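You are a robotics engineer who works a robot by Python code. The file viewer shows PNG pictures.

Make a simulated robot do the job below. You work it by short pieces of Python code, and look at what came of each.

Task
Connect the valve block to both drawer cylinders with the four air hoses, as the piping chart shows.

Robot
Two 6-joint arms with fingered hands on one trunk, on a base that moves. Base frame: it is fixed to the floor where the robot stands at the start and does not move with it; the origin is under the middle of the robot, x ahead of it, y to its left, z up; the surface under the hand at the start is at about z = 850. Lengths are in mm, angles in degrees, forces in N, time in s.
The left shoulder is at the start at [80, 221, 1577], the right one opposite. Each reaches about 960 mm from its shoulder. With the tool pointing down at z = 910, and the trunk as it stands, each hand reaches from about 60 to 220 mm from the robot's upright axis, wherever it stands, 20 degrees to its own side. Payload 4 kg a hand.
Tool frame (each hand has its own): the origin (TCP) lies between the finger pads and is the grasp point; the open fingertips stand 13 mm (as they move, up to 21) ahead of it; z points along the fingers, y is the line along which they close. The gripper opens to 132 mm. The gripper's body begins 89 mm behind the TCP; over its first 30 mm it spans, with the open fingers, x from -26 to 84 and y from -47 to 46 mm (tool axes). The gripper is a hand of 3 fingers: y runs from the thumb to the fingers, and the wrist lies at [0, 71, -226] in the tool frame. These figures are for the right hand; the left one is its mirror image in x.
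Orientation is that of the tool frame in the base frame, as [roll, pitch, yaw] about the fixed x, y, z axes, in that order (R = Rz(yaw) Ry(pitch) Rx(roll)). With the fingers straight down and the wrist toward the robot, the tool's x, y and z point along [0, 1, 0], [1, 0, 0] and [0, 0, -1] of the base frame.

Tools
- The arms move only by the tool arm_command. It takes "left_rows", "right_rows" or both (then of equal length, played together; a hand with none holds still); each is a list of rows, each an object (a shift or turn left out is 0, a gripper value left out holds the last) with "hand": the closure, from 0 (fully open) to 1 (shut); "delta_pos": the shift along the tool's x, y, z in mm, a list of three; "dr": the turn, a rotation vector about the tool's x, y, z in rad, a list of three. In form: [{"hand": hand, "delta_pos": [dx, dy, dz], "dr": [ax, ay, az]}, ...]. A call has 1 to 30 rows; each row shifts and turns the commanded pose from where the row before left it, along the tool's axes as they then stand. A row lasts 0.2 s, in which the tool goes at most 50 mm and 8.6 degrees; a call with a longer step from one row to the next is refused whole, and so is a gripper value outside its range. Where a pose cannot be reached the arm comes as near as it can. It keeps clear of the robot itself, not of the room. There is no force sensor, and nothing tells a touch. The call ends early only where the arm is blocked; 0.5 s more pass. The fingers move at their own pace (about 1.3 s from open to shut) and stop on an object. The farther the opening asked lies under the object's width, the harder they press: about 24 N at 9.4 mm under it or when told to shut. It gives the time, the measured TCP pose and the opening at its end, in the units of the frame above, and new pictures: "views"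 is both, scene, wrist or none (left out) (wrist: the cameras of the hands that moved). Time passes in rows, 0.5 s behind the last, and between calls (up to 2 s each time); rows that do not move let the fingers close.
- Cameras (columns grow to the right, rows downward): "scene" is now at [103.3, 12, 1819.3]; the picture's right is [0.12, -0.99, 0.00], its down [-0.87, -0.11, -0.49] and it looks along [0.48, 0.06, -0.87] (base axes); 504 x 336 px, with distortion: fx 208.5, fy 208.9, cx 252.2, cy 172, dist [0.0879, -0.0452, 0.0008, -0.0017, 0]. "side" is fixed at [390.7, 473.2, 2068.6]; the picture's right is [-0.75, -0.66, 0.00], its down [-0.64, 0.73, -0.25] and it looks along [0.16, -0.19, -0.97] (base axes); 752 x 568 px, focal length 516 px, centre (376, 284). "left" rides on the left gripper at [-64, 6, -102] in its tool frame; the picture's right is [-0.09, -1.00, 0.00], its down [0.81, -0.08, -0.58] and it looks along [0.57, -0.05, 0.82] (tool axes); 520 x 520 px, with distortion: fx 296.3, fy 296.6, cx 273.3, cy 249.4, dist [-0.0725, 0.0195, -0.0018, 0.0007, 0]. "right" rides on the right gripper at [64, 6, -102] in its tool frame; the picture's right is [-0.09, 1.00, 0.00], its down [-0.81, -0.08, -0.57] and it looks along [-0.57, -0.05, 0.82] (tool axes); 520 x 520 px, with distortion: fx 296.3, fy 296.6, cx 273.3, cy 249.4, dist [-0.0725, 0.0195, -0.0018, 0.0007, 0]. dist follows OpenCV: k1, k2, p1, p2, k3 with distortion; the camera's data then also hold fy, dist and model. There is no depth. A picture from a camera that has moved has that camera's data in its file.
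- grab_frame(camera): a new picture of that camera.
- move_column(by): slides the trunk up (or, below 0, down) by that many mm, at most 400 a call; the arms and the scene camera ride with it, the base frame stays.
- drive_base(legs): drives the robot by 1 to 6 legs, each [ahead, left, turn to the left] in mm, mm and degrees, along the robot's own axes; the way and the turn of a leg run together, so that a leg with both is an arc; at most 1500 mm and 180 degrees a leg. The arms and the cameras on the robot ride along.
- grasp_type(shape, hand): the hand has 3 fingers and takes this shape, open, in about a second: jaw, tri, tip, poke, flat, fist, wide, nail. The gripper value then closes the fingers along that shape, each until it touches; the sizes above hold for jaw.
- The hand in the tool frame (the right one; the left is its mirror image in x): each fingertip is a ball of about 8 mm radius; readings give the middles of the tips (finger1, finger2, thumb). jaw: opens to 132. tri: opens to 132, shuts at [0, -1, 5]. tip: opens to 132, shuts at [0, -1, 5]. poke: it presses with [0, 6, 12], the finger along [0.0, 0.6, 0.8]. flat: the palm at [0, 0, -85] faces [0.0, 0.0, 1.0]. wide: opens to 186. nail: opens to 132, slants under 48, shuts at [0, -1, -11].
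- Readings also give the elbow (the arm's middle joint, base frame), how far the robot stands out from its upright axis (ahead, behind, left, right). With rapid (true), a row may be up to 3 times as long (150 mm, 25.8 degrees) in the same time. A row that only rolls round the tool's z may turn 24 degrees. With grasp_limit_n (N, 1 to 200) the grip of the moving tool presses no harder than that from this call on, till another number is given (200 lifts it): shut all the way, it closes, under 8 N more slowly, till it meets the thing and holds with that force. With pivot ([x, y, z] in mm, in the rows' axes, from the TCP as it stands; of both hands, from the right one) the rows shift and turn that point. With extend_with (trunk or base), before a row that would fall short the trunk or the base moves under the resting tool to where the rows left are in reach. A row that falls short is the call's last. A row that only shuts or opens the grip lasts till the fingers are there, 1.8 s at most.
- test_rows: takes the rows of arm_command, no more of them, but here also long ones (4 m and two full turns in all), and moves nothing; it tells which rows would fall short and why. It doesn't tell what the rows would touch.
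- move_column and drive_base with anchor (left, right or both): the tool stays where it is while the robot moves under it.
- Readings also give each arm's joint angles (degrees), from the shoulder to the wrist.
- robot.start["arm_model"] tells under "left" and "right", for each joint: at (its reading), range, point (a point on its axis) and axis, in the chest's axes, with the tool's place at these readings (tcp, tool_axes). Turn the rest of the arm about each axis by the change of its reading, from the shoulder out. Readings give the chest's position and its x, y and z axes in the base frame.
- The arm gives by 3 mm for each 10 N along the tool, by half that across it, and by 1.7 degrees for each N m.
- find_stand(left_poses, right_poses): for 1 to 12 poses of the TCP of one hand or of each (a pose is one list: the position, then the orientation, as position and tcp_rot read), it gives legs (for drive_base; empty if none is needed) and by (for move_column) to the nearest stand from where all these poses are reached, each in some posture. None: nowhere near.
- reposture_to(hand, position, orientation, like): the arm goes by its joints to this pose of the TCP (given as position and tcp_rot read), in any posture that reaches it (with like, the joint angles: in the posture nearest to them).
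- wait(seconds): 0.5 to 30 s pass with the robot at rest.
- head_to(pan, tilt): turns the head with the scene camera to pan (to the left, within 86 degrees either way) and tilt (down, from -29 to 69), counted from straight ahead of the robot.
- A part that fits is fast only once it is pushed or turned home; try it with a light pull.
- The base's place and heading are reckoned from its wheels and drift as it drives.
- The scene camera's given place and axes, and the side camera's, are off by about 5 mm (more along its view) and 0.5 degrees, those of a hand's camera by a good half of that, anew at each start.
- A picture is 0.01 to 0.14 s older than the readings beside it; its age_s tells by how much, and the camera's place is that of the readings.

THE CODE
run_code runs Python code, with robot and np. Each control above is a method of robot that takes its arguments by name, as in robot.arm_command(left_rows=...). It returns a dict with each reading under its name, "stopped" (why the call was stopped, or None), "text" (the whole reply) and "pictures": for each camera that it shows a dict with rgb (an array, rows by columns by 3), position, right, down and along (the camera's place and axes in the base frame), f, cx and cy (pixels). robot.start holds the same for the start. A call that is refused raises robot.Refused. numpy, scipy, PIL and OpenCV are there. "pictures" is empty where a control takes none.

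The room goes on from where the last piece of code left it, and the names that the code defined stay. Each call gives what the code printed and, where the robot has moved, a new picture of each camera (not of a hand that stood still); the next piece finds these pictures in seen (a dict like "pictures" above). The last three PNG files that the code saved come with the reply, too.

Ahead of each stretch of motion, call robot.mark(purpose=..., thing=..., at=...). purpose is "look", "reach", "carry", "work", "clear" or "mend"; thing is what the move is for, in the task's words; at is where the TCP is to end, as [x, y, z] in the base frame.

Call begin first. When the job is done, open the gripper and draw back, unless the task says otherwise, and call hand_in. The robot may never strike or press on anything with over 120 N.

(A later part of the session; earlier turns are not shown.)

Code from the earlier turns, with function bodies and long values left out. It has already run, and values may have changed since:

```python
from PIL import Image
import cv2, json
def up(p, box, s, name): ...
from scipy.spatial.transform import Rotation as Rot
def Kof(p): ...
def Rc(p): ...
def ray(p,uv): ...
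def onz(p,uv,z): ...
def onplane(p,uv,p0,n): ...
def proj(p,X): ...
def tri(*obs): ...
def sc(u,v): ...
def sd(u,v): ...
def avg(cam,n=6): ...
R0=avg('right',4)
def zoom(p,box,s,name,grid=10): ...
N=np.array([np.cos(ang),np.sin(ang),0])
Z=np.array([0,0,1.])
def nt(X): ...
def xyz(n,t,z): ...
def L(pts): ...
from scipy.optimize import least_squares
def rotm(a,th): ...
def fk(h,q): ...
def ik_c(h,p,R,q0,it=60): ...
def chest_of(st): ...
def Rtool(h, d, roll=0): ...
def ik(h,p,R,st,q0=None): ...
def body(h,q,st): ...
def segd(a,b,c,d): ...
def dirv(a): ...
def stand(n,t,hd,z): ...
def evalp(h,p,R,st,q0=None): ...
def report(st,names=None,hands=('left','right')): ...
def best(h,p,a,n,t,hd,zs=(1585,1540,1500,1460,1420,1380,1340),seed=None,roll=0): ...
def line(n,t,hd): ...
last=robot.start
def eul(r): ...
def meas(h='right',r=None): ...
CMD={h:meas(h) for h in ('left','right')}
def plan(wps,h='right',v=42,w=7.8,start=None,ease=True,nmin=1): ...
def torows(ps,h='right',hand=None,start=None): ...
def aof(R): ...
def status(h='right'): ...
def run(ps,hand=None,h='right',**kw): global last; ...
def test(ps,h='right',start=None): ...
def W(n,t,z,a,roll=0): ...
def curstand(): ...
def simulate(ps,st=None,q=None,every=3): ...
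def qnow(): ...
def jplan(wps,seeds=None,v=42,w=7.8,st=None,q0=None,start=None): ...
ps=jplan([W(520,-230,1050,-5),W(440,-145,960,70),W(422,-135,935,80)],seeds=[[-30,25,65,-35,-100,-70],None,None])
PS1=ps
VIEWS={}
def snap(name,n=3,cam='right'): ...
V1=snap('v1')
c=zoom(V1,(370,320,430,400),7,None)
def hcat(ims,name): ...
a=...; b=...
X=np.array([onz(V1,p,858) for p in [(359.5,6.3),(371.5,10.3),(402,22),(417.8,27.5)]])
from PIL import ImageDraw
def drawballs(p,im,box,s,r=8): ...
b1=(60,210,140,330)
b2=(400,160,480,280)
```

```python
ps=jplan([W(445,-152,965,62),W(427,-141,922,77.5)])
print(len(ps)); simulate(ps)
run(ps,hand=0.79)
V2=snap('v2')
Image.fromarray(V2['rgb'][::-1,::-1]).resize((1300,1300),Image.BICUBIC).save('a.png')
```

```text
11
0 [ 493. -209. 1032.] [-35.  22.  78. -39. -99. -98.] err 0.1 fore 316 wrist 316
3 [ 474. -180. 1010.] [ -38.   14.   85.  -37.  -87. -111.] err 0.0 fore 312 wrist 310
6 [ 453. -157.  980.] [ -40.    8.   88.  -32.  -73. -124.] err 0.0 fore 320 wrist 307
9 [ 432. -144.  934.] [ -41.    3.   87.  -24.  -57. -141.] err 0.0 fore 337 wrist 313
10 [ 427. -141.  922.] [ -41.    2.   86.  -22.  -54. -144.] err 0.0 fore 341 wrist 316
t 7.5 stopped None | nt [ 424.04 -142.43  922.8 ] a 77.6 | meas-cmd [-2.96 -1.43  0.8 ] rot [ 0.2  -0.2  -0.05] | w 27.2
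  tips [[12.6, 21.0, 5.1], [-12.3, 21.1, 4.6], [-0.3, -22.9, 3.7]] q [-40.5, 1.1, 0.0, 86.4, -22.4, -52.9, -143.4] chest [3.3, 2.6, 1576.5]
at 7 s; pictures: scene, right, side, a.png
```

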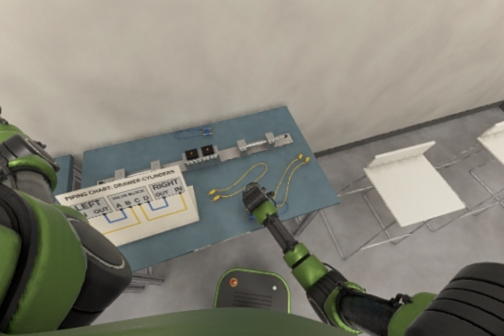

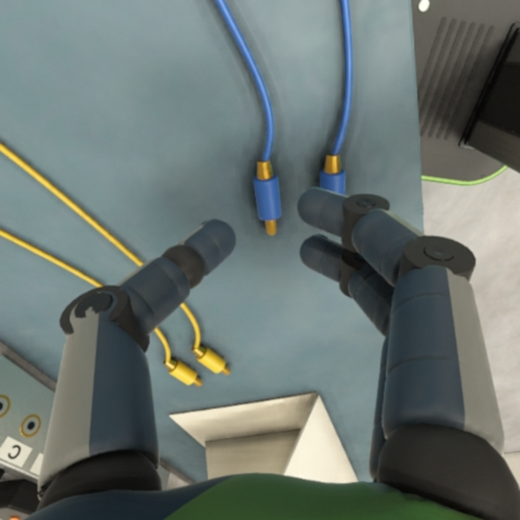

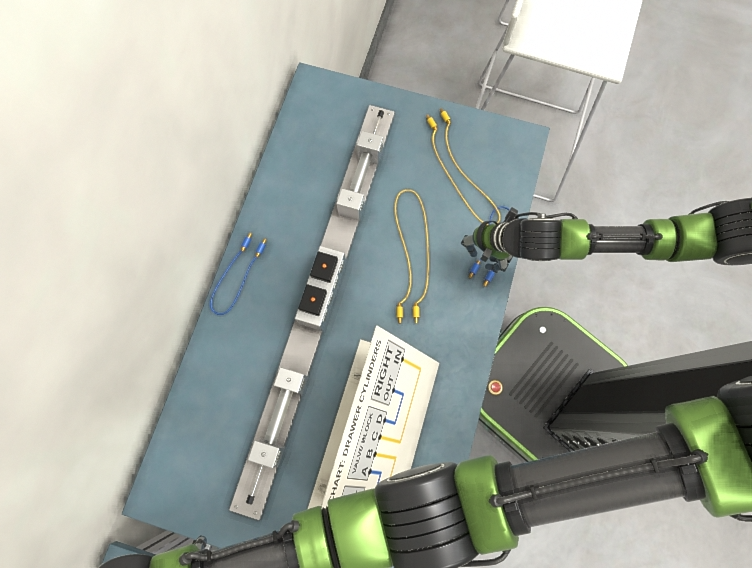

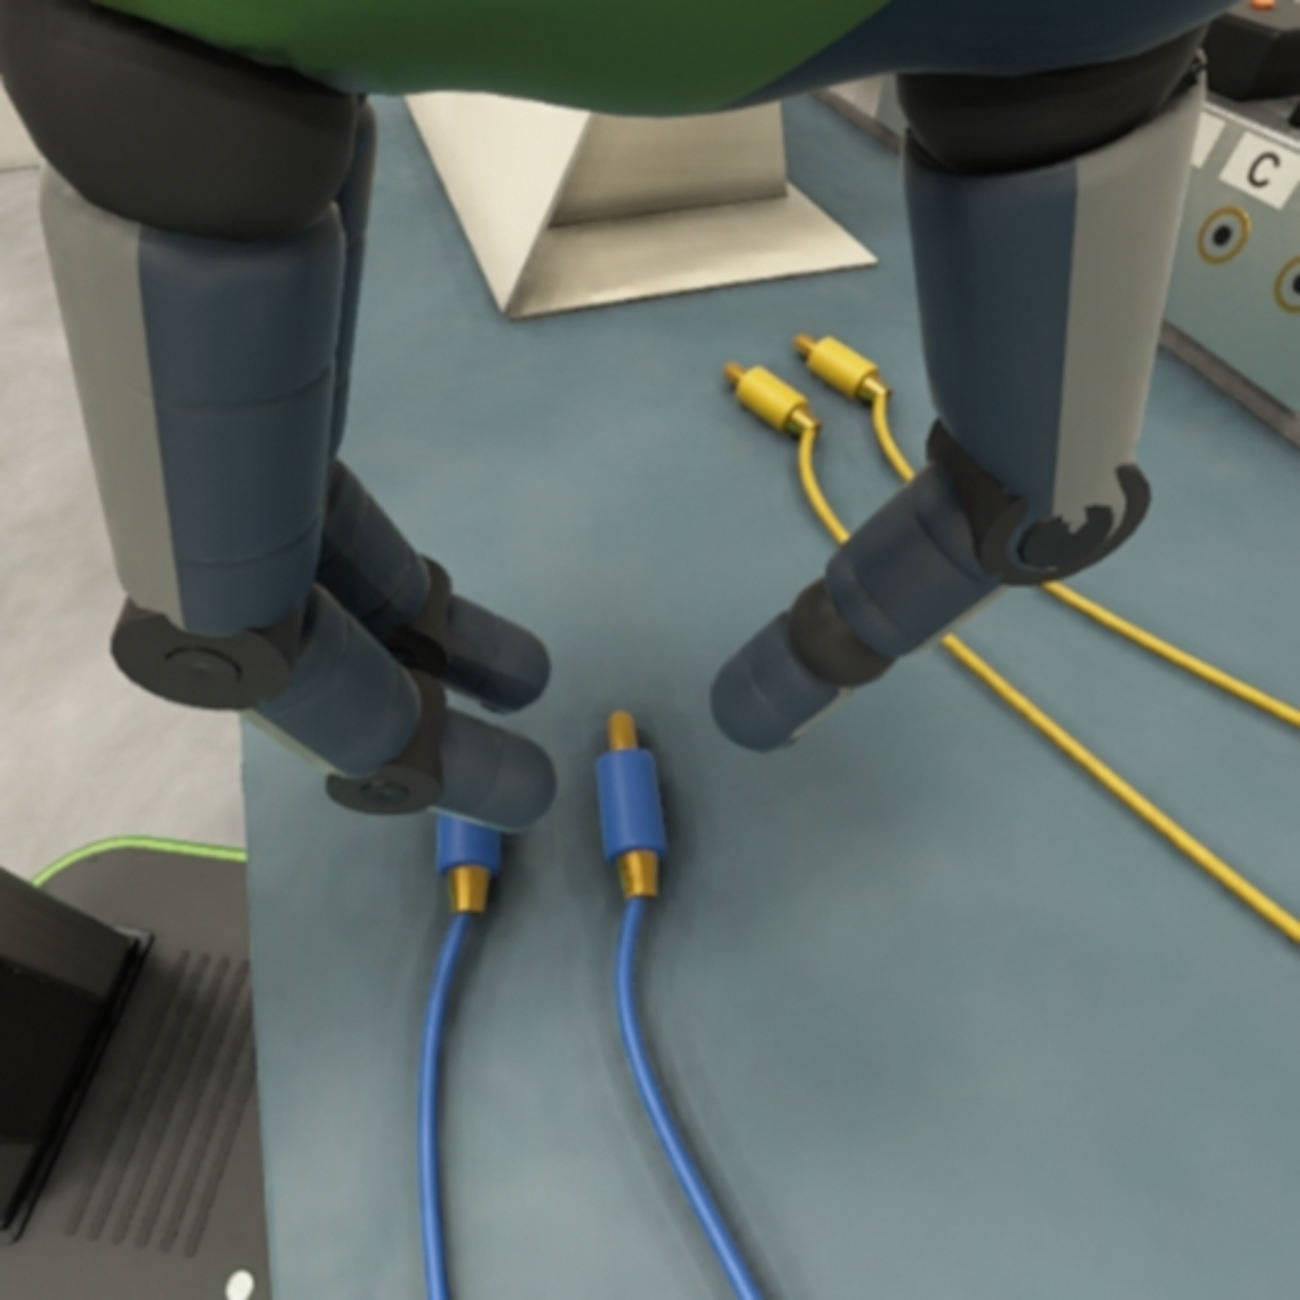

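```python
drawballs(V2,zoom(V2,(180,145,380,300),6,None),np.array((180,145)),6).save('a.png')
hcat([zoom(V2,(155,335,240,395),8,None),zoom(V2,(0,385,60,470),8,None)],'b.png')
hcat([zoom(V2,(160,380,330,440),5,None),zoom(V1,(465,175,520,235),7,None)],'c.png')
tp,tR=V2['tcp']; print(tR.T@(V2['position']-tp),(tR.T@Rc(V2)).round(4).tolist())
```

```text
[  64.41    5.77 -103.05] [[-0.0958, -0.8144, -0.5724], [0.9954, -0.0787, -0.0545], [-0.0006, -0.575, 0.8182]]
at 7 s; pictures: a.png, b.png, c.png
```

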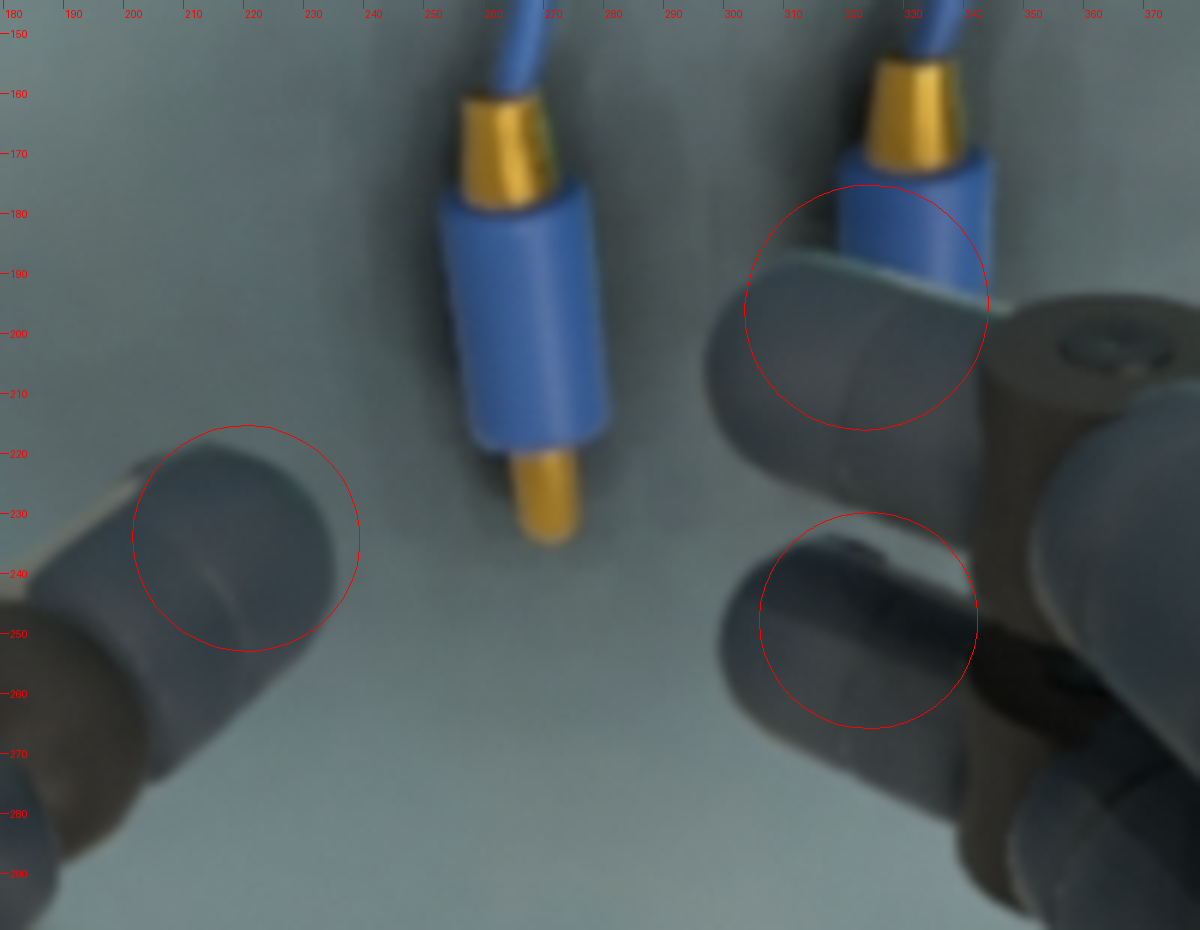

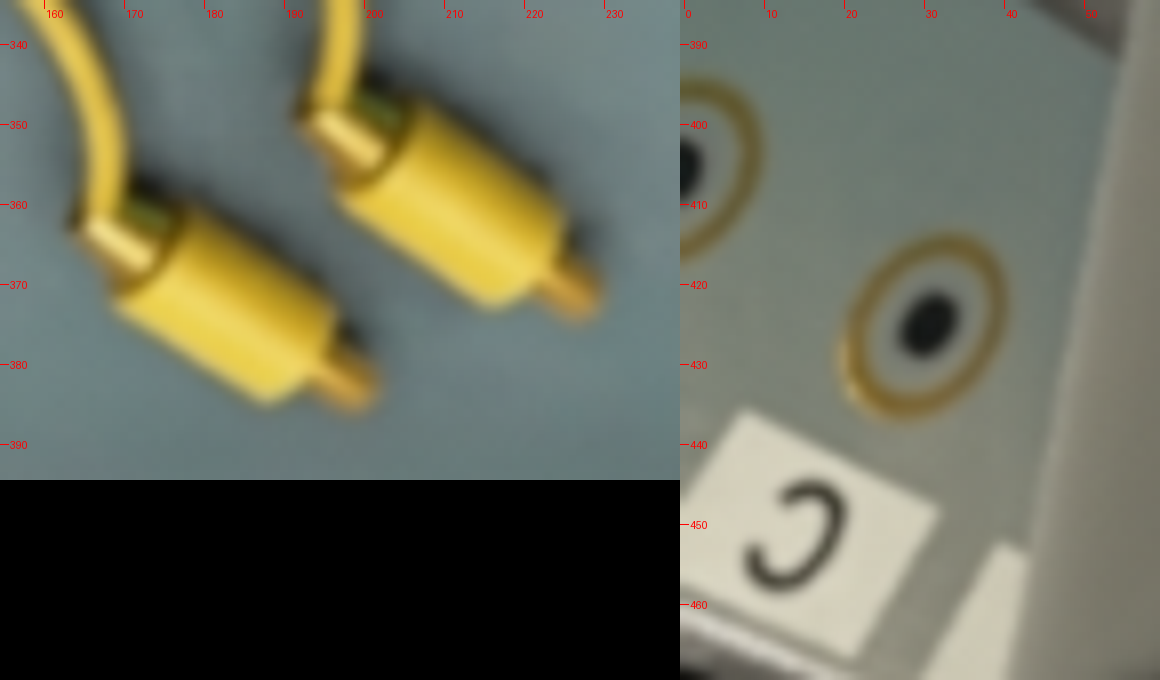

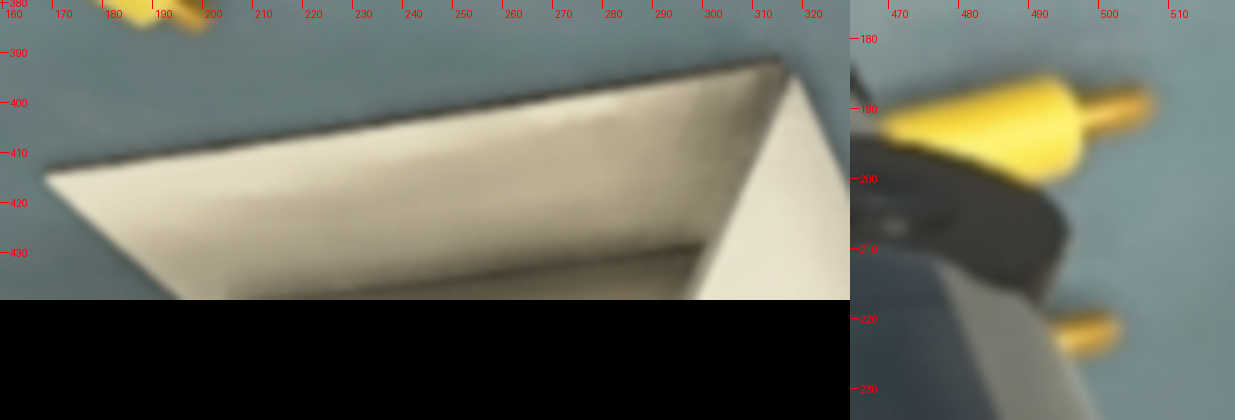

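```python
g=robot.grab_frame(camera='right'); print(g.keys() if 'pictures' in g else list(g.keys())); print(g.get('text'))
MT=np.array([64.4,5.8,-102.0]); MR=np.array([[-0.0935,-0.8145,-0.5726],[0.9956,-0.0766,-0.0537],[-0.0001,-0.5751,0.8181]]); U,_,Vt=np.linalg.svd(MR); MR=U@Vt
def fixcam(p,x):
    q=dict(p); R=Rc(p); q['position']=np.array(p['position'])+R@x[3:6]; R2=R@Rot.from_rotvec(np.radians(x[:3])).as_matrix()
    q['right'],q['down'],q['along']=R2.T; return q
def toolcam(p,x):
    q=dict(p); q['position']=MT; q['right'],q['down'],q['along']=MR.T; return fixcam(q,x)
SIL={'v1':{2:[(124,247),(122,238),(116,232),(108,229),(100,228.7)],0:[(423,197),(424,190),(428,184),(435,179.5)],1:[(413.5,243),(414.5,236),(419,230.5),(426,227)]},
'v2':{2:[(235.3,238),(233.5,230),(228,224),(220,220),(234,247)],0:[(297,205),(298.5,197),(303,191),(299,214),(305,222)],1:[(299.3,252),(301,244),(306,238),(301,260),(307,266)]}}
OBS={'Rin':{'start':(414.4,31),'v1':(157.3,347.7)},'screw':{'start':(471,7.5),'v1':(152.6,386.3)},
'Y2a_t':{'start':(340,185.5),'v1':(50,250)},'Y2b_t':{'start':(328,212.5),'v1':(17.7,227.5)},'Y2a_s':{'start':(356.3,190.4),'v1':(42,261.5)},
'B1a_t':{'start':(28.7,20.3),'v1':(341,62.5),'v2':(262.8,160.3)},'B1a_p':{'v1':(396,80.3),'v2':(271,234.3)},'B1a_s':{'v1':(367,71.3),'v2':(267.3,197.3)},
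'B1b_t':{'v1':(359.5,6.3),'v2':(332.5,154.3)},'cross1':{'start':(103,113.5),'v1':(223.5,56.5)},'cross2':{'start':(129.3,152),'v1':(167.5,46.5)},
'Y1b_p':{'v1':(506.8,189),'v2':(227.8,372.3)},'Y1a_p':{'v1':(502.3,221.7),'v2':(199.8,384)},'D':{'v1':(409.4,350.7),'v2':(-1.2,405.7)}}
def ba(x0=None,verbose=True):
    names=list(OBS); X0=np.array([tri(*[(VIEWS[v],uv) for v,uv in OBS[k].items()])[0] for k in names])
    def res(x):
        r=list(x[:3]/0.3)+list(x[3:6]/3)+[(x[6]-8)/0.5]; X=x[7:].reshape(-1,3); cams={v:fixcam(p,x) for v,p in VIEWS.items()}
        for k,XX in zip(names,X):
            for v,uv in OBS[k].items(): r+=list((proj(cams[v],XX)-uv)/0.8)
        for v,S in SIL.items():
            c=toolcam(VIEWS[v],x)
            for i,uvs in S.items():
                for uv in uvs:
                    o,d=ray(c,uv); r.append((np.linalg.norm(np.cross(VIEWS[v]['tips'][i]-o,d))-x[6])/0.8)
        return np.array(r)
    s=least_squares(res,np.r_[np.zeros(6),8,X0.ravel()]); cov=np.linalg.inv(s.jac.T@s.jac)
    if verbose:
        print('cam',s.x[:7],'sd',np.sqrt(np.diag(cov))[:7],'rms',np.sqrt(np.mean(s.fun**2)))
        for k,XX in zip(names,s.x[7:].reshape(-1,3)): print(k,nt(XX))
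    return s.x[:6],dict(zip(names,s.x[7:].reshape(-1,3)))
CX,PTS=ba()
c=toolcam(V2,CX); print('cam in tool',c['position'])
for nm,uv,xx in [('f1 distal joint',(365.5,202),21),('f1 mid joint',(438.5,255),23),('thumb distal',(183,262),0),('thumb mid',(93,304),11)]:
    print(nm,onplane(c,uv,[xx,0,0],np.array([1.,0,0])))
```

```text
dict_keys(['stopped', 'text', 'taken', 'pictures'])
taken
cam [-0.11 -0.24 -0.14  2.87 -1.78 -4.14  8.23] sd [0.15 0.1  0.19 0.33 0.48 0.75 0.22] rms 0.5375441074452718
Rin [ 727.46 -346.7   904.06]
screw [ 756.24 -347.26  938.34]
Y2a_t [ 615.18 -466.77  862.43]
Y2b_t [ 586.5  -494.25  862.24]
Y2a_s [ 630.75 -481.87  864.08]
B1a_t [ 423.72 -157.29  865.04]
B1a_p [ 433.72 -111.86  869.62]
B1a_s [ 428.23 -136.49  868.28]
B1b_t [ 386.73 -151.62  873.6 ]
cross1 [ 422.25 -254.21  863.82]
cross2 [ 415.82 -300.36  860.64]
Y1b_p [523.99  29.02 866.07]
Y1a_p [561.04  41.44 865.69]
D [722.93 -33.14 905.88]
cam in tool [  67.96    9.01 -104.36]
f1 distal joint [ 21.    35.46 -13.77]
f1 mid joint [ 23.    44.44 -47.89]
thumb distal [  0.   -34.   -11.67]
thumb mid [ 11.   -50.22 -44.46]
at 7 s; pictures: none, as the robot has not moved
```

```python
from scipy.ndimage import map_coordinates, gaussian_filter
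DIM=dict(rs=7.2,ls=26.,rt=3.4,lt=14.,ra=5.,rb=4.,la=10.)
def frame(d):
    e1=np.cross(d,[0.01,0.02,1.]); e1/=np.linalg.norm(e1); return e1,np.cross(d,e1)
def outline(c,F,d,D=None):
    """visible outline points of the plug with their outward image normals"""
    D=D or DIM; o=np.array(c['position']); v=F-o; s=np.cross(d,v); s/=np.linalg.norm(s); u=np.cross(s,d); u*=-np.sign(u@v)  # u toward camera
    P=[];Q=[]
    def side(t0,t1,r0,r1,n):
        for t,r in zip(np.linspace(t0,t1,n),np.linspace(r0,r1,n)):
            ctr=F+d*t; h=(o-ctr)@u; k=r/h
            for sg in (1,-1):
                nn=sg*s*np.sqrt(1-k*k)+u*k; P.append(ctr+r*nn); Q.append(ctr+(r+.5)*nn)
    side(-D['ls']+2,-2,D['rs'],D['rs'],9); side(7,D['lt']-2.5,D['rt'],D['rt'],4); side(-D['ls']-D['la']+1,-D['ls']-3.5,D['rb']+.1,D['ra']-.35,3)
    def arc(t,r,sg,angs,dd):
        for a in np.radians(angs):
            nn=sg*u*np.cos(a)+s*np.sin(a); P.append(F+d*t+r*nn); Q.append(F+d*(t+dd*.5)+r*nn)
    arc(0,D['rs']-.4,1,[-50,-30,-10,10,30,50],1); arc(D['lt'],D['rt']-.7,1,[-30,0,30],1); arc(-D['ls'],D['ra'],1,[-40,-15,15,40],-1)
    a=proj(c,np.array(P)); b=proj(c,np.array(Q))-a; return a,b/np.linalg.norm(b,axis=1)[:,None]
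def feat(p):
    lab=cv2.cvtColor(p['rgb'],cv2.COLOR_RGB2LAB).astype(float); return gaussian_filter(lab*[0.35,1,1],(0.5,0.5,0))
def edges(ft,a,n,rng):
    s=np.arange(-rng-1,rng+1.01,.25); pts=a[:,None]+n[:,None]*s[None,:,None]
    v=np.stack([map_coordinates(ft[...,k],[pts[...,1],pts[...,0]],order=1,mode='nearest') for k in range(3)],-1)
    g=np.linalg.norm(v[:,8:]-v[:,:-8],axis=-1); i=g.argmax(1); ss=s[4:-4]
    out=[]
    for gi,ii in zip(g,i):
        lo,hi=max(0,ii-4),min(len(ss),ii+5); w=np.clip(gi[lo:hi]-0.7*gi[ii],0,None)+1e-9; out.append((ss[lo:hi]*w).sum()/w.sum())
    return a+n*np.array(out)[:,None],g.max(1)
def dvec(a,pit=0): return dirv(a)*np.cos(np.radians(pit))+Z*np.sin(np.radians(pit))
def fitplug(c,n,t,z,a,pit=0,free=('n','t','a'),D=None,prior={}):
    x=dict(n=n,t=t,z=z,a=a,pit=pit,**(D or DIM)); x0=dict(x); ft=feat(c)
    def ol(x): return outline(c,xyz(x['n'],x['t'],x['z']),dvec(x['a'],x['pit']),x)
    for rng in (4,3,2,1.5):
        A,Nn=ol(x); E,g=edges(ft,A,Nn,rng); w=np.clip(g/12,0,1)
        def res(v):
            y=dict(x); y.update(zip(free,v)); return np.r_[((ol(y)[0]-E)*Nn).sum(1)*w,[(y[k]-x0[k])/s*.4 for k,s in prior.items()]]
        s=least_squares(res,[x[k] for k in free],loss='soft_l1',f_scale=.4); x.update(zip(free,s.x))
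    x['rms']=float(np.median(np.abs(s.fun))); return x
def showplug(c,x,name=None,s=8,pad=22,extra=[]):
    A,_=outline(c,xyz(x['n'],x['t'],x['z']),dvec(x['a'],x['pit']),x); B=np.array(list(A)+list(extra))
    box=tuple(int(v) for v in np.r_[B.min(0)-pad,B.max(0)+pad]); im=zoom(c,box,s,None); d=ImageDraw.Draw(im)
    for q in (A-box[:2]+.5)*s: d.ellipse([q[0]-1.5,q[1]-1.5,q[0]+1.5,q[1]+1.5],fill='red')
    for q in extra:
        q=(np.array(q)-box[:2]+.5)*s; d.line([q[0]-7,q[1],q[0]+7,q[1]],fill='lime'); d.line([q[0],q[1]-7,q[0],q[1]+7],fill='lime')
    if name: im.save(name)
    return im
def pr(x): print({k:round(float(v),2) for k,v in x.items()})
def guess(c,uv_tail,uv_tip,z):
    a,b=nt(onz(c,uv_tail,z)),nt(onz(c,uv_tip,z)); F=a+(b-a)*36/50; return F[0],F[1],z,np.degrees(np.arctan2(b[1]-a[1],b[0]-a[0]))
c2=fixcam(V2,CX); c1=fixcam(V1,CX); ims=[]
for z in (858,866):
    x=fitplug(c2,*guess(c2,(262.8,160.3),(271,234.3),z),free=('n','t','a','rs','ls','rt','lt')); pr(x)
    y=fitplug(c1,*guess(c1,(341,62.5),(396,80.3),z),free=('n','t','a','rs','ls','rt','lt')); pr(y)
hcat([showplug(c2,x),showplug(c1,y)],'a.png')
```

```text
{'n': 432.63, 't': -119.45, 'z': 858.0, 'a': 77.4, 'pit': 0.0, 'rs': 7.45, 'ls': 26.64, 'rt': 3.21, 'lt': 13.41, 'ra': 5.0, 'rb': 4.0, 'la': 10.0, 'rms': 0.1}
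{'n': 431.17, 't': -120.72, 'z': 858.0, 'a': 78.04, 'pit': 0.0, 'rs': 7.25, 'ls': 26.54, 'rt': 3.1, 'lt': 13.14, 'ra': 5.0, 'rb': 4.0, 'la': 10.0, 'rms': 0.1}
{'n': 431.11, 't': -123.58, 'z': 866.0, 'a': 77.33, 'pit': 0.0, 'rs': 7.1, 'ls': 25.52, 'rt': 3.06, 'lt': 12.8, 'ra': 5.0, 'rb': 4.0, 'la': 10.0, 'rms': 0.09}
{'n': 431.12, 't': -123.34, 'z': 866.0, 'a': 78.0, 'pit': 0.0, 'rs': 7.05, 'ls': 25.84, 'rt': 2.99, 'lt': 12.82, 'ra': 5.0, 'rb': 4.0, 'la': 10.0, 'rms': 0.11}
at 7 s; pictures: a.png
```

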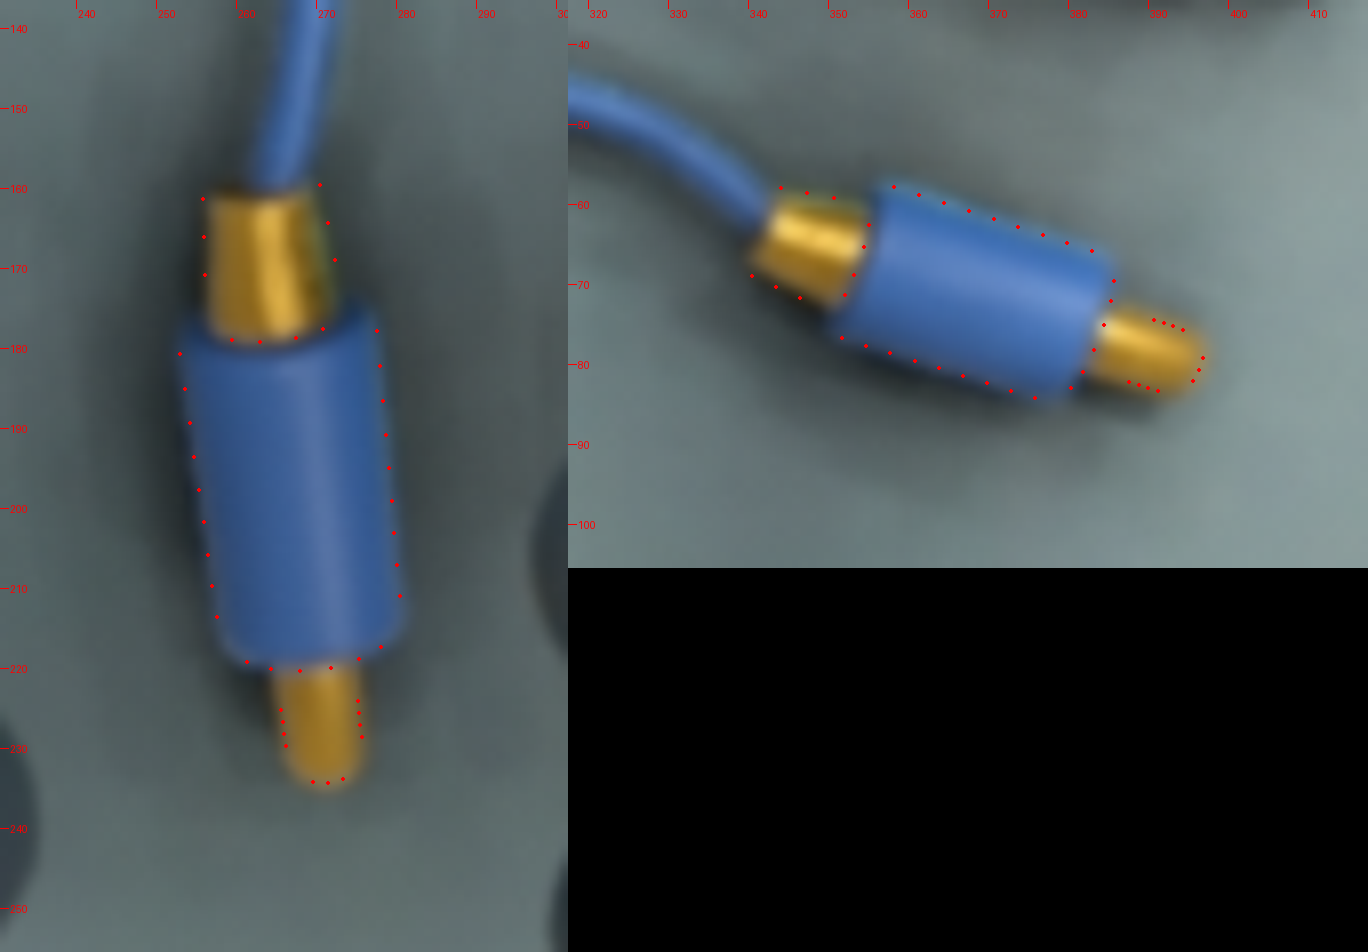

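```python
DIM.update(rs=7.05,ls=25.8,rt=3.03,lt=12.85,rb=3.6)
def sync(p=None):
    CMD['right']=meas('right')
def graspose(x,z,back=19.5,yaw=4,yoff=0.9):
    R=Rtool('right',dirv(x['a']+yaw)); p=xyz(x['n'],x['t'],z)-back*dirv(x['a'])+yoff*R[:,1]; return p,R
sync()
gp=graspose(dict(n=431.1,t=-123.5,a=77.6),873.5)
robot.mark(purpose='reach',thing='blue air hose (near one), first plug',at=[float(v) for v in gp[0]])
ps=plan([(gp[0]+[0,0,22],gp[1]),gp],v=14,w=3)
run(ps,hand=0.818)
V3=snap('v3'); c3=fixcam(V3,CX)
x=fitplug(c3,431.1,-123.5,866,77.6,free=('n','t','a','z')); pr(x); showplug(c3,x,'a.png',6,60)
```

```text
t 8.9 stopped None | nt [ 425.04 -142.89  874.5 ] a 81.5 | meas-cmd [-0.99 -0.48  1.  ] rot [-0.2  -0.1   0.05] | w 23.9
  tips [[11.7, 20.2, 6.6], [-11.7, 20.0, 6.3], [-0.1, -21.6, 4.0]] q [-39.9, 2.9, 0.0, 76.0, -21.9, -43.5, -145.1] chest [3.4, 2.6, 1576.5]
{'n': 429.42, 't': -122.18, 'z': 862.57, 'a': 77.57, 'pit': 0.0, 'rs': 7.05, 'ls': 25.8, 'rt': 3.03, 'lt': 12.85, 'ra': 5.0, 'rb': 3.6, 'la': 10.0, 'rms': 0.3}
at 9 s; pictures: scene, right, side, a.png
```

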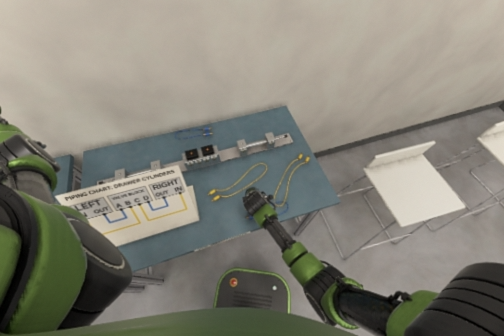

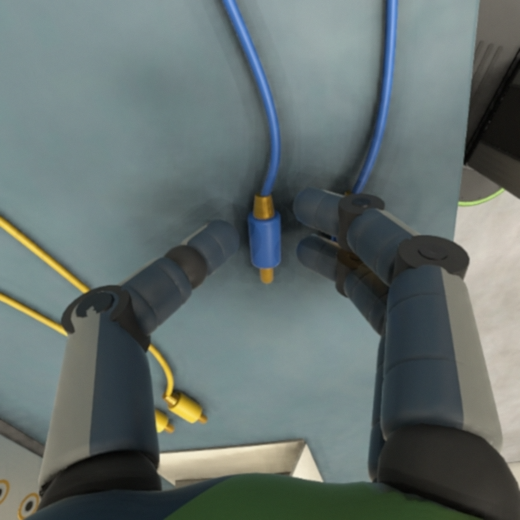

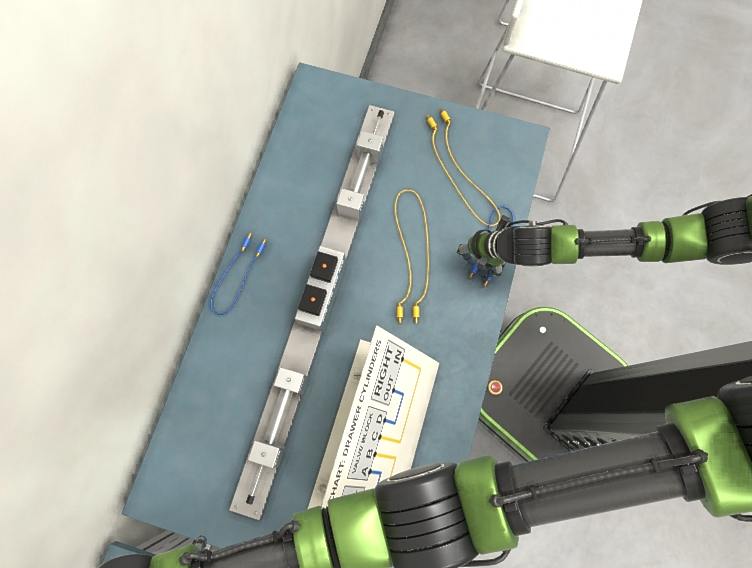

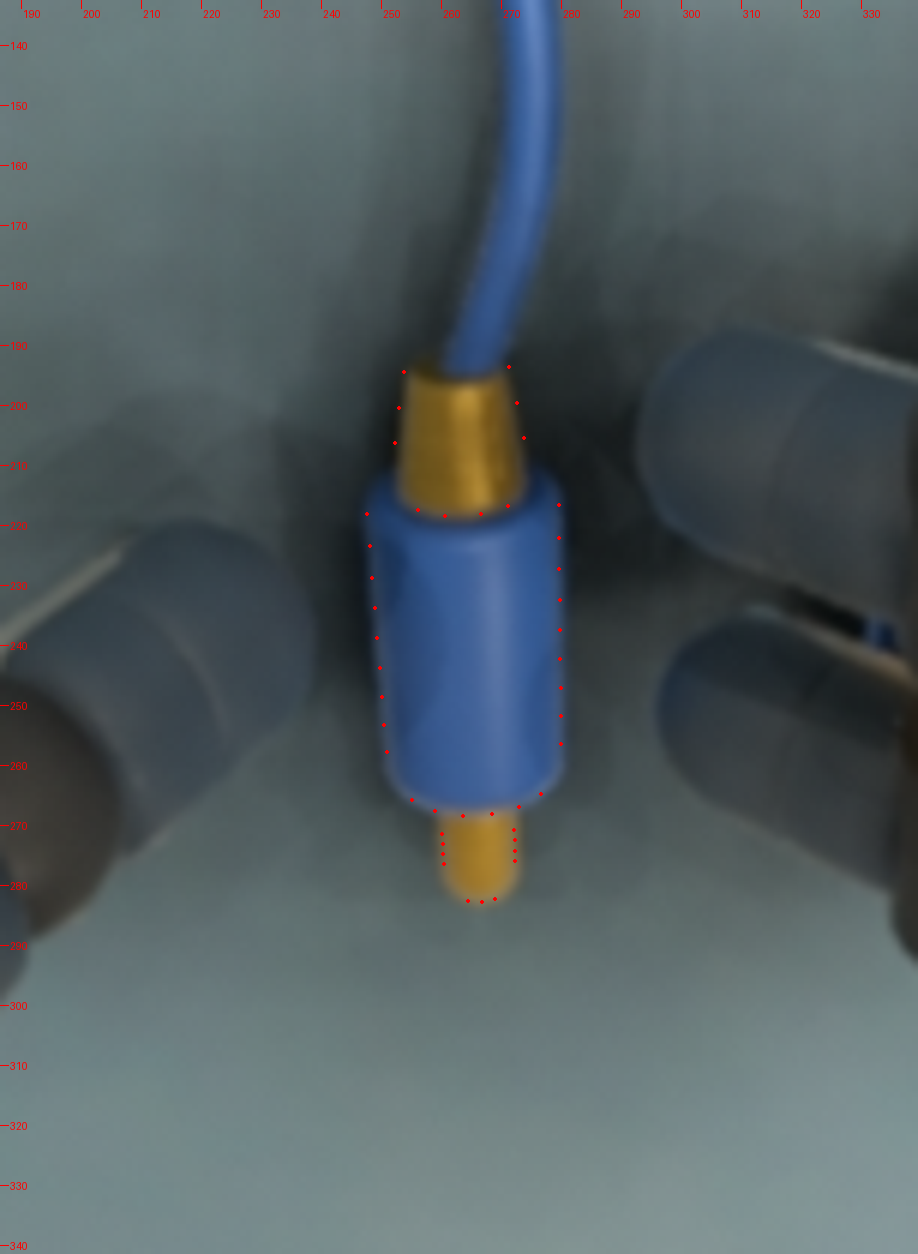

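```python
def intool(c,x):
    """plug front centre, direction and tip in the tool frame, by way of the camera's own pose"""
    Rt=Rc(VIEWS[c])@MR.T; pt=np.array(VIEWS[c]['position'])-Rt@MT
    F=Rt.T@(xyz(x['n'],x['t'],x['z'])-pt); d=Rt.T@dvec(x['a'],x['pit']); return F,d
def campose(p):
    Rt=Rc(p)@MR.T; U,_,Vt=np.linalg.svd(Rt); Rt=U@Vt; return np.array(p['position'])-Rt@MT,Rt
x=fitplug(c3,429.6,-121,861,77.6); pr(x); print(intool('v3',x), nt(campose(V3)[0]))
X3=x
CMD['right']=campose(V3)
gp=graspose(x,campose(V3)[0][2]-7)
print(nt(gp[0]-CMD['right'][0]))
run(plan([gp],v=4,w=3))
V4=snap('v4'); c4=fixcam(V4,CX); print(nt(campose(V4)[0]))
x=fitplug(c4,429.6,-121,861,77.6); pr(x); print(intool('v4',x))
x=fitplug(c4,429.6,-121,861,77.6,free=('n','t','a','z')); pr(x); print(intool('v4',x)); showplug(c4,x,'a.png',6,60)
```

```text
{'n': 429.74, 't': -121.11, 'z': 861.0, 'a': 77.6, 'pit': 0.0, 'rs': 7.05, 'ls': 25.8, 'rt': 3.03, 'lt': 12.85, 'ra': 5.0, 'rb': 3.6, 'la': 10.0, 'rms': 0.39}
(array([-19.91,  -3.64,  12.35]), array([-1.  , -0.07, -0.  ])) [ 423.27 -140.28  873.36]
[ 1.38  0.26 -7.  ]
t 9.9 stopped None | nt [ 426.95 -141.13  868.6 ] a 81.5 | meas-cmd [ 2.29 -1.11  2.24] rot [-0.1  -0.1   0.05] | w 24.1
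  tips [[11.7, 20.2, 6.6], [-11.7, 20.0, 6.3], [-0.1, -21.6, 4.0]] q [-39.9, 3.5, 0.0, 74.2, -22.4, -42.3, -144.4] chest [3.4, 2.5, 1576.5]
[ 425.03 -139.75  868.03]
{'n': 430.04, 't': -120.66, 'z': 861.0, 'a': 77.68, 'pit': 0.0, 'rs': 7.05, 'ls': 25.8, 'rt': 3.03, 'lt': 12.85, 'ra': 5.0, 'rb': 3.6, 'la': 10.0, 'rms': 0.4}
(array([-19.62,  -2.2 ,   7.04]), array([-1.  , -0.07,  0.  ]))
{'n': 429.68, 't': -122.05, 'z': 862.9, 'a': 77.74, 'pit': 0.0, 'rs': 7.05, 'ls': 25.8, 'rt': 3.03, 'lt': 12.85, 'ra': 5.0, 'rb': 3.6, 'la': 10.0, 'rms': 0.25}
(array([-18.2 ,  -2.04,   5.14]), array([-1.  , -0.07,  0.  ]))
at 10 s; pictures: scene, right, side, a.png
```

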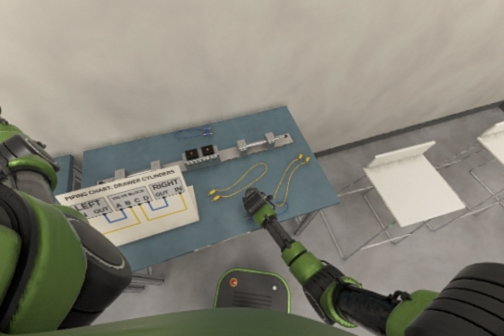

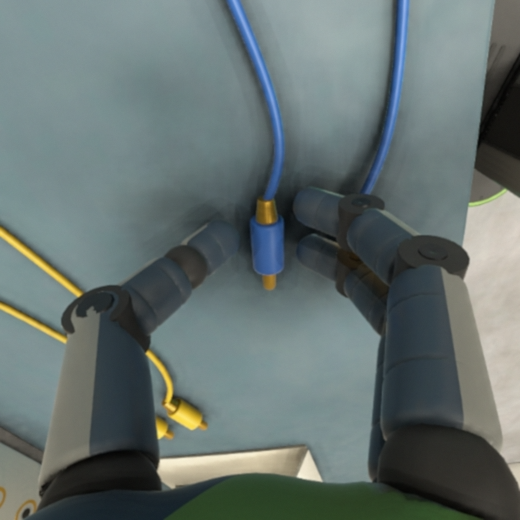

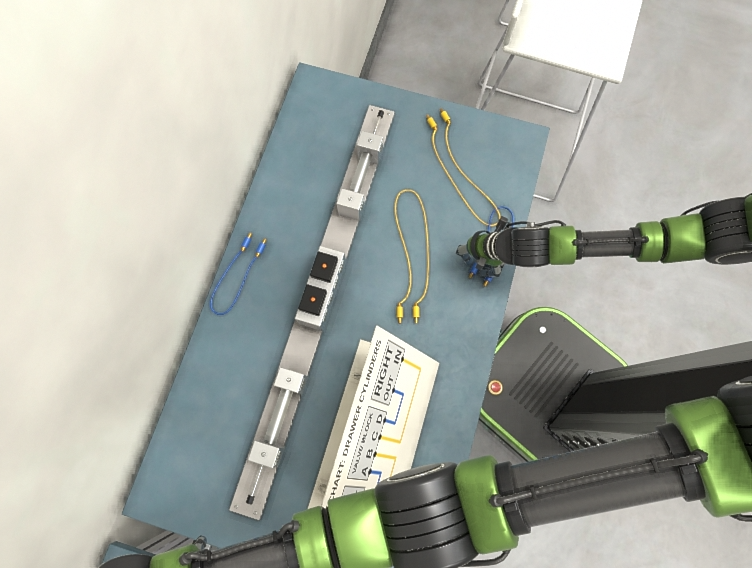

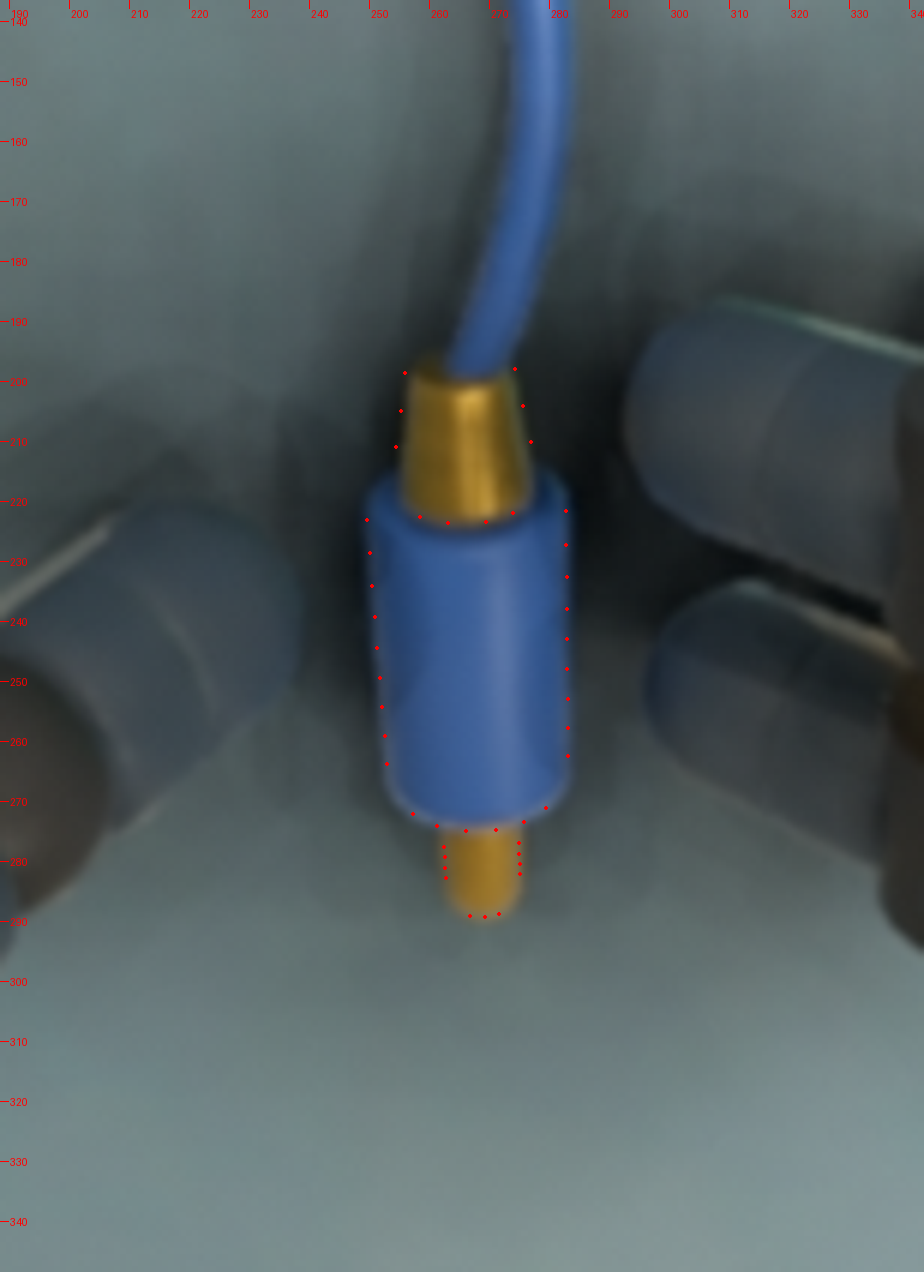

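```python
def grip(v,**kw):
    global last
    last=robot.arm_command(right_rows=[{'hand':v}],**kw); status()
grip(1.0)
V5=snap('v5'); c5=fixcam(V5,CX); print(nt(campose(V5)[0]))
x=fitplug(c5,429.6,-121,862,77.6); pr(x); print(intool('v5',x))
x=fitplug(c5,x['n'],x['t'],862,x['a'],free=('n','t','a','z')); pr(x); print(intool('v5',x)); showplug(c5,x,'a.png',6,60)
```

```text
t 11.4 stopped None | nt [ 426.93 -141.89  871.9 ] a 81.6 | meas-cmd [ 2.27 -1.87  5.54] rot [ 0.2  -0.1  -0.05] | w 4.8
  tips [[12.1, 7.2, 4.0], [-11.6, 8.2, 4.4], [0.1, -9.4, 3.3]] q [-39.9, 3.5, 0.0, 74.5, -22.4, -42.5, -144.5] chest [1.0, 3.0, 1577.5]
[ 426.44 -139.88  870.55]
{'n': 428.23, 't': -119.99, 'z': 862.0, 'a': 82.62, 'pit': 0.0, 'rs': 7.05, 'ls': 25.8, 'rt': 3.03, 'lt': 12.85, 'ra': 5.0, 'rb': 3.6, 'la': 10.0, 'rms': 0.18}
(array([-19.93,   1.13,   8.56]), array([-1.  ,  0.02,  0.  ]))
{'n': 428.1, 't': -120.44, 'z': 862.77, 'a': 82.53, 'pit': 0.0, 'rs': 7.05, 'ls': 25.8, 'rt': 3.03, 'lt': 12.85, 'ra': 5.0, 'rb': 3.6, 'la': 10.0, 'rms': 0.16}
(array([-19.46,   1.2 ,   7.79]), array([-1.  ,  0.02,  0.  ]))
at 11 s; pictures: scene, right, side, a.png
```

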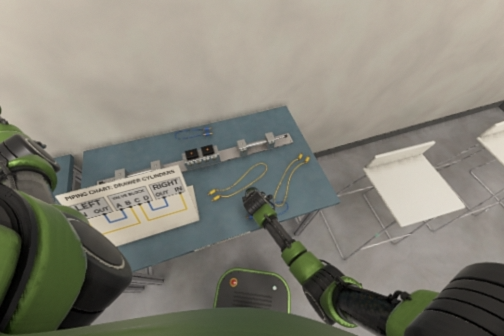

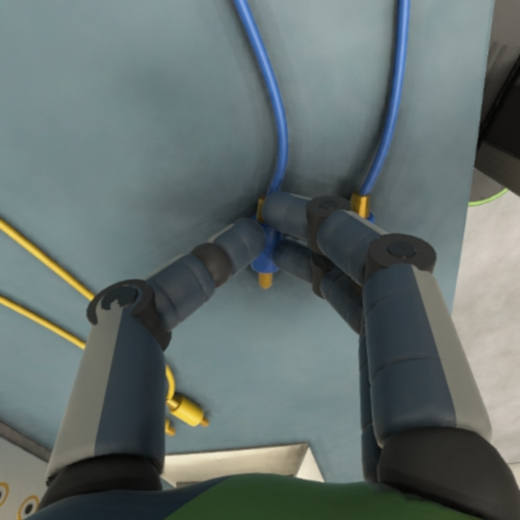

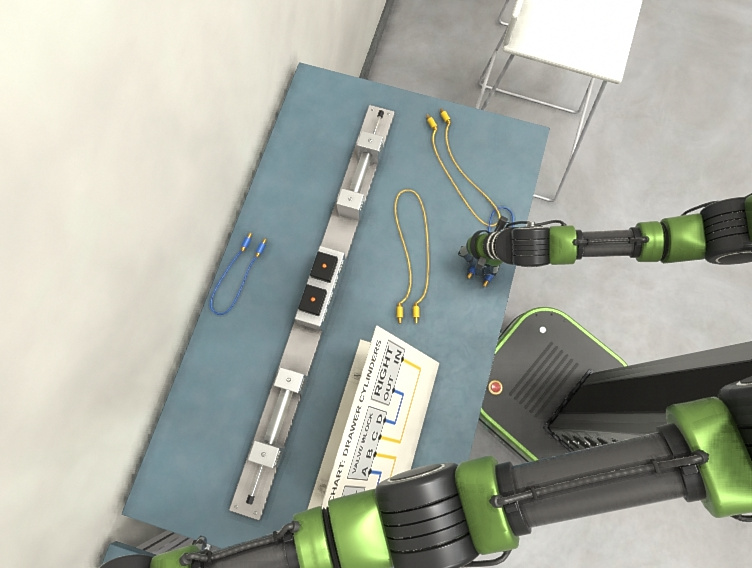

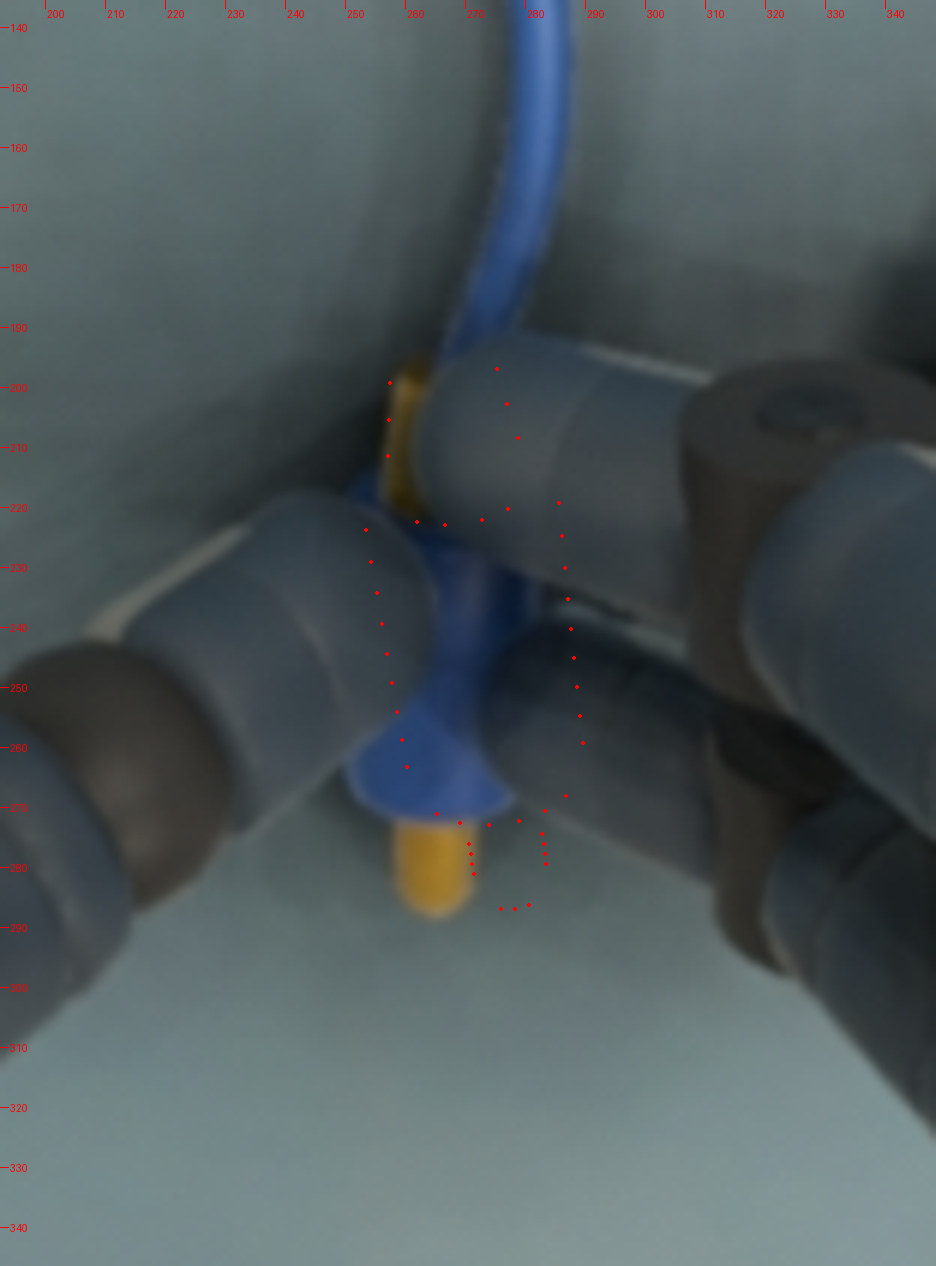

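```python
gp2=(gp[0]+[0,0,-6.5],gp[1])
robot.mark(purpose='mend',thing='blue air hose (near one), first plug: grip lower',at=[float(v) for v in gp2[0]])
ps=[gp,gp,(gp[0]+[0,0,-3],gp[1]),gp2]
run(ps,hand=0.818)
V6=snap('v6'); c6=fixcam(V6,CX); print(nt(campose(V6)[0]))
x=fitplug(c6,430.5,-118,857,77.6,free=('n','t','a','rs','ls','rt','lt')); pr(x); print(intool('v6',x)); showplug(c6,x,'a.png',6,60)
```

```text
t 13.4 stopped None | nt [ 427.83 -142.08  864.1 ] a 81.5 | meas-cmd [ 3.17 -2.06  4.24] rot [0.1  0.   0.05] | w 24.6
  tips [[11.7, 19.9, 5.3], [-13.1, 20.4, 5.0], [0.4, -19.7, 3.6]] q [-39.8, 3.9, 0.0, 72.8, -22.9, -41.4, -143.9] chest [0.6, 2.9, 1577.5]
[ 426.02 -140.81  863.62]
{'n': 430.99, 't': -117.18, 'z': 857.0, 'a': 76.56, 'pit': 0.0, 'rs': 7.57, 'ls': 26.85, 'rt': 3.19, 'lt': 13.55, 'ra': 5.0, 'rb': 3.6, 'la': 10.0, 'rms': 0.17}
(array([-24.1 ,  -1.45,   6.63]), array([-1.  , -0.09,  0.  ]))
at 13 s; pictures: scene, right, side, a.png
```

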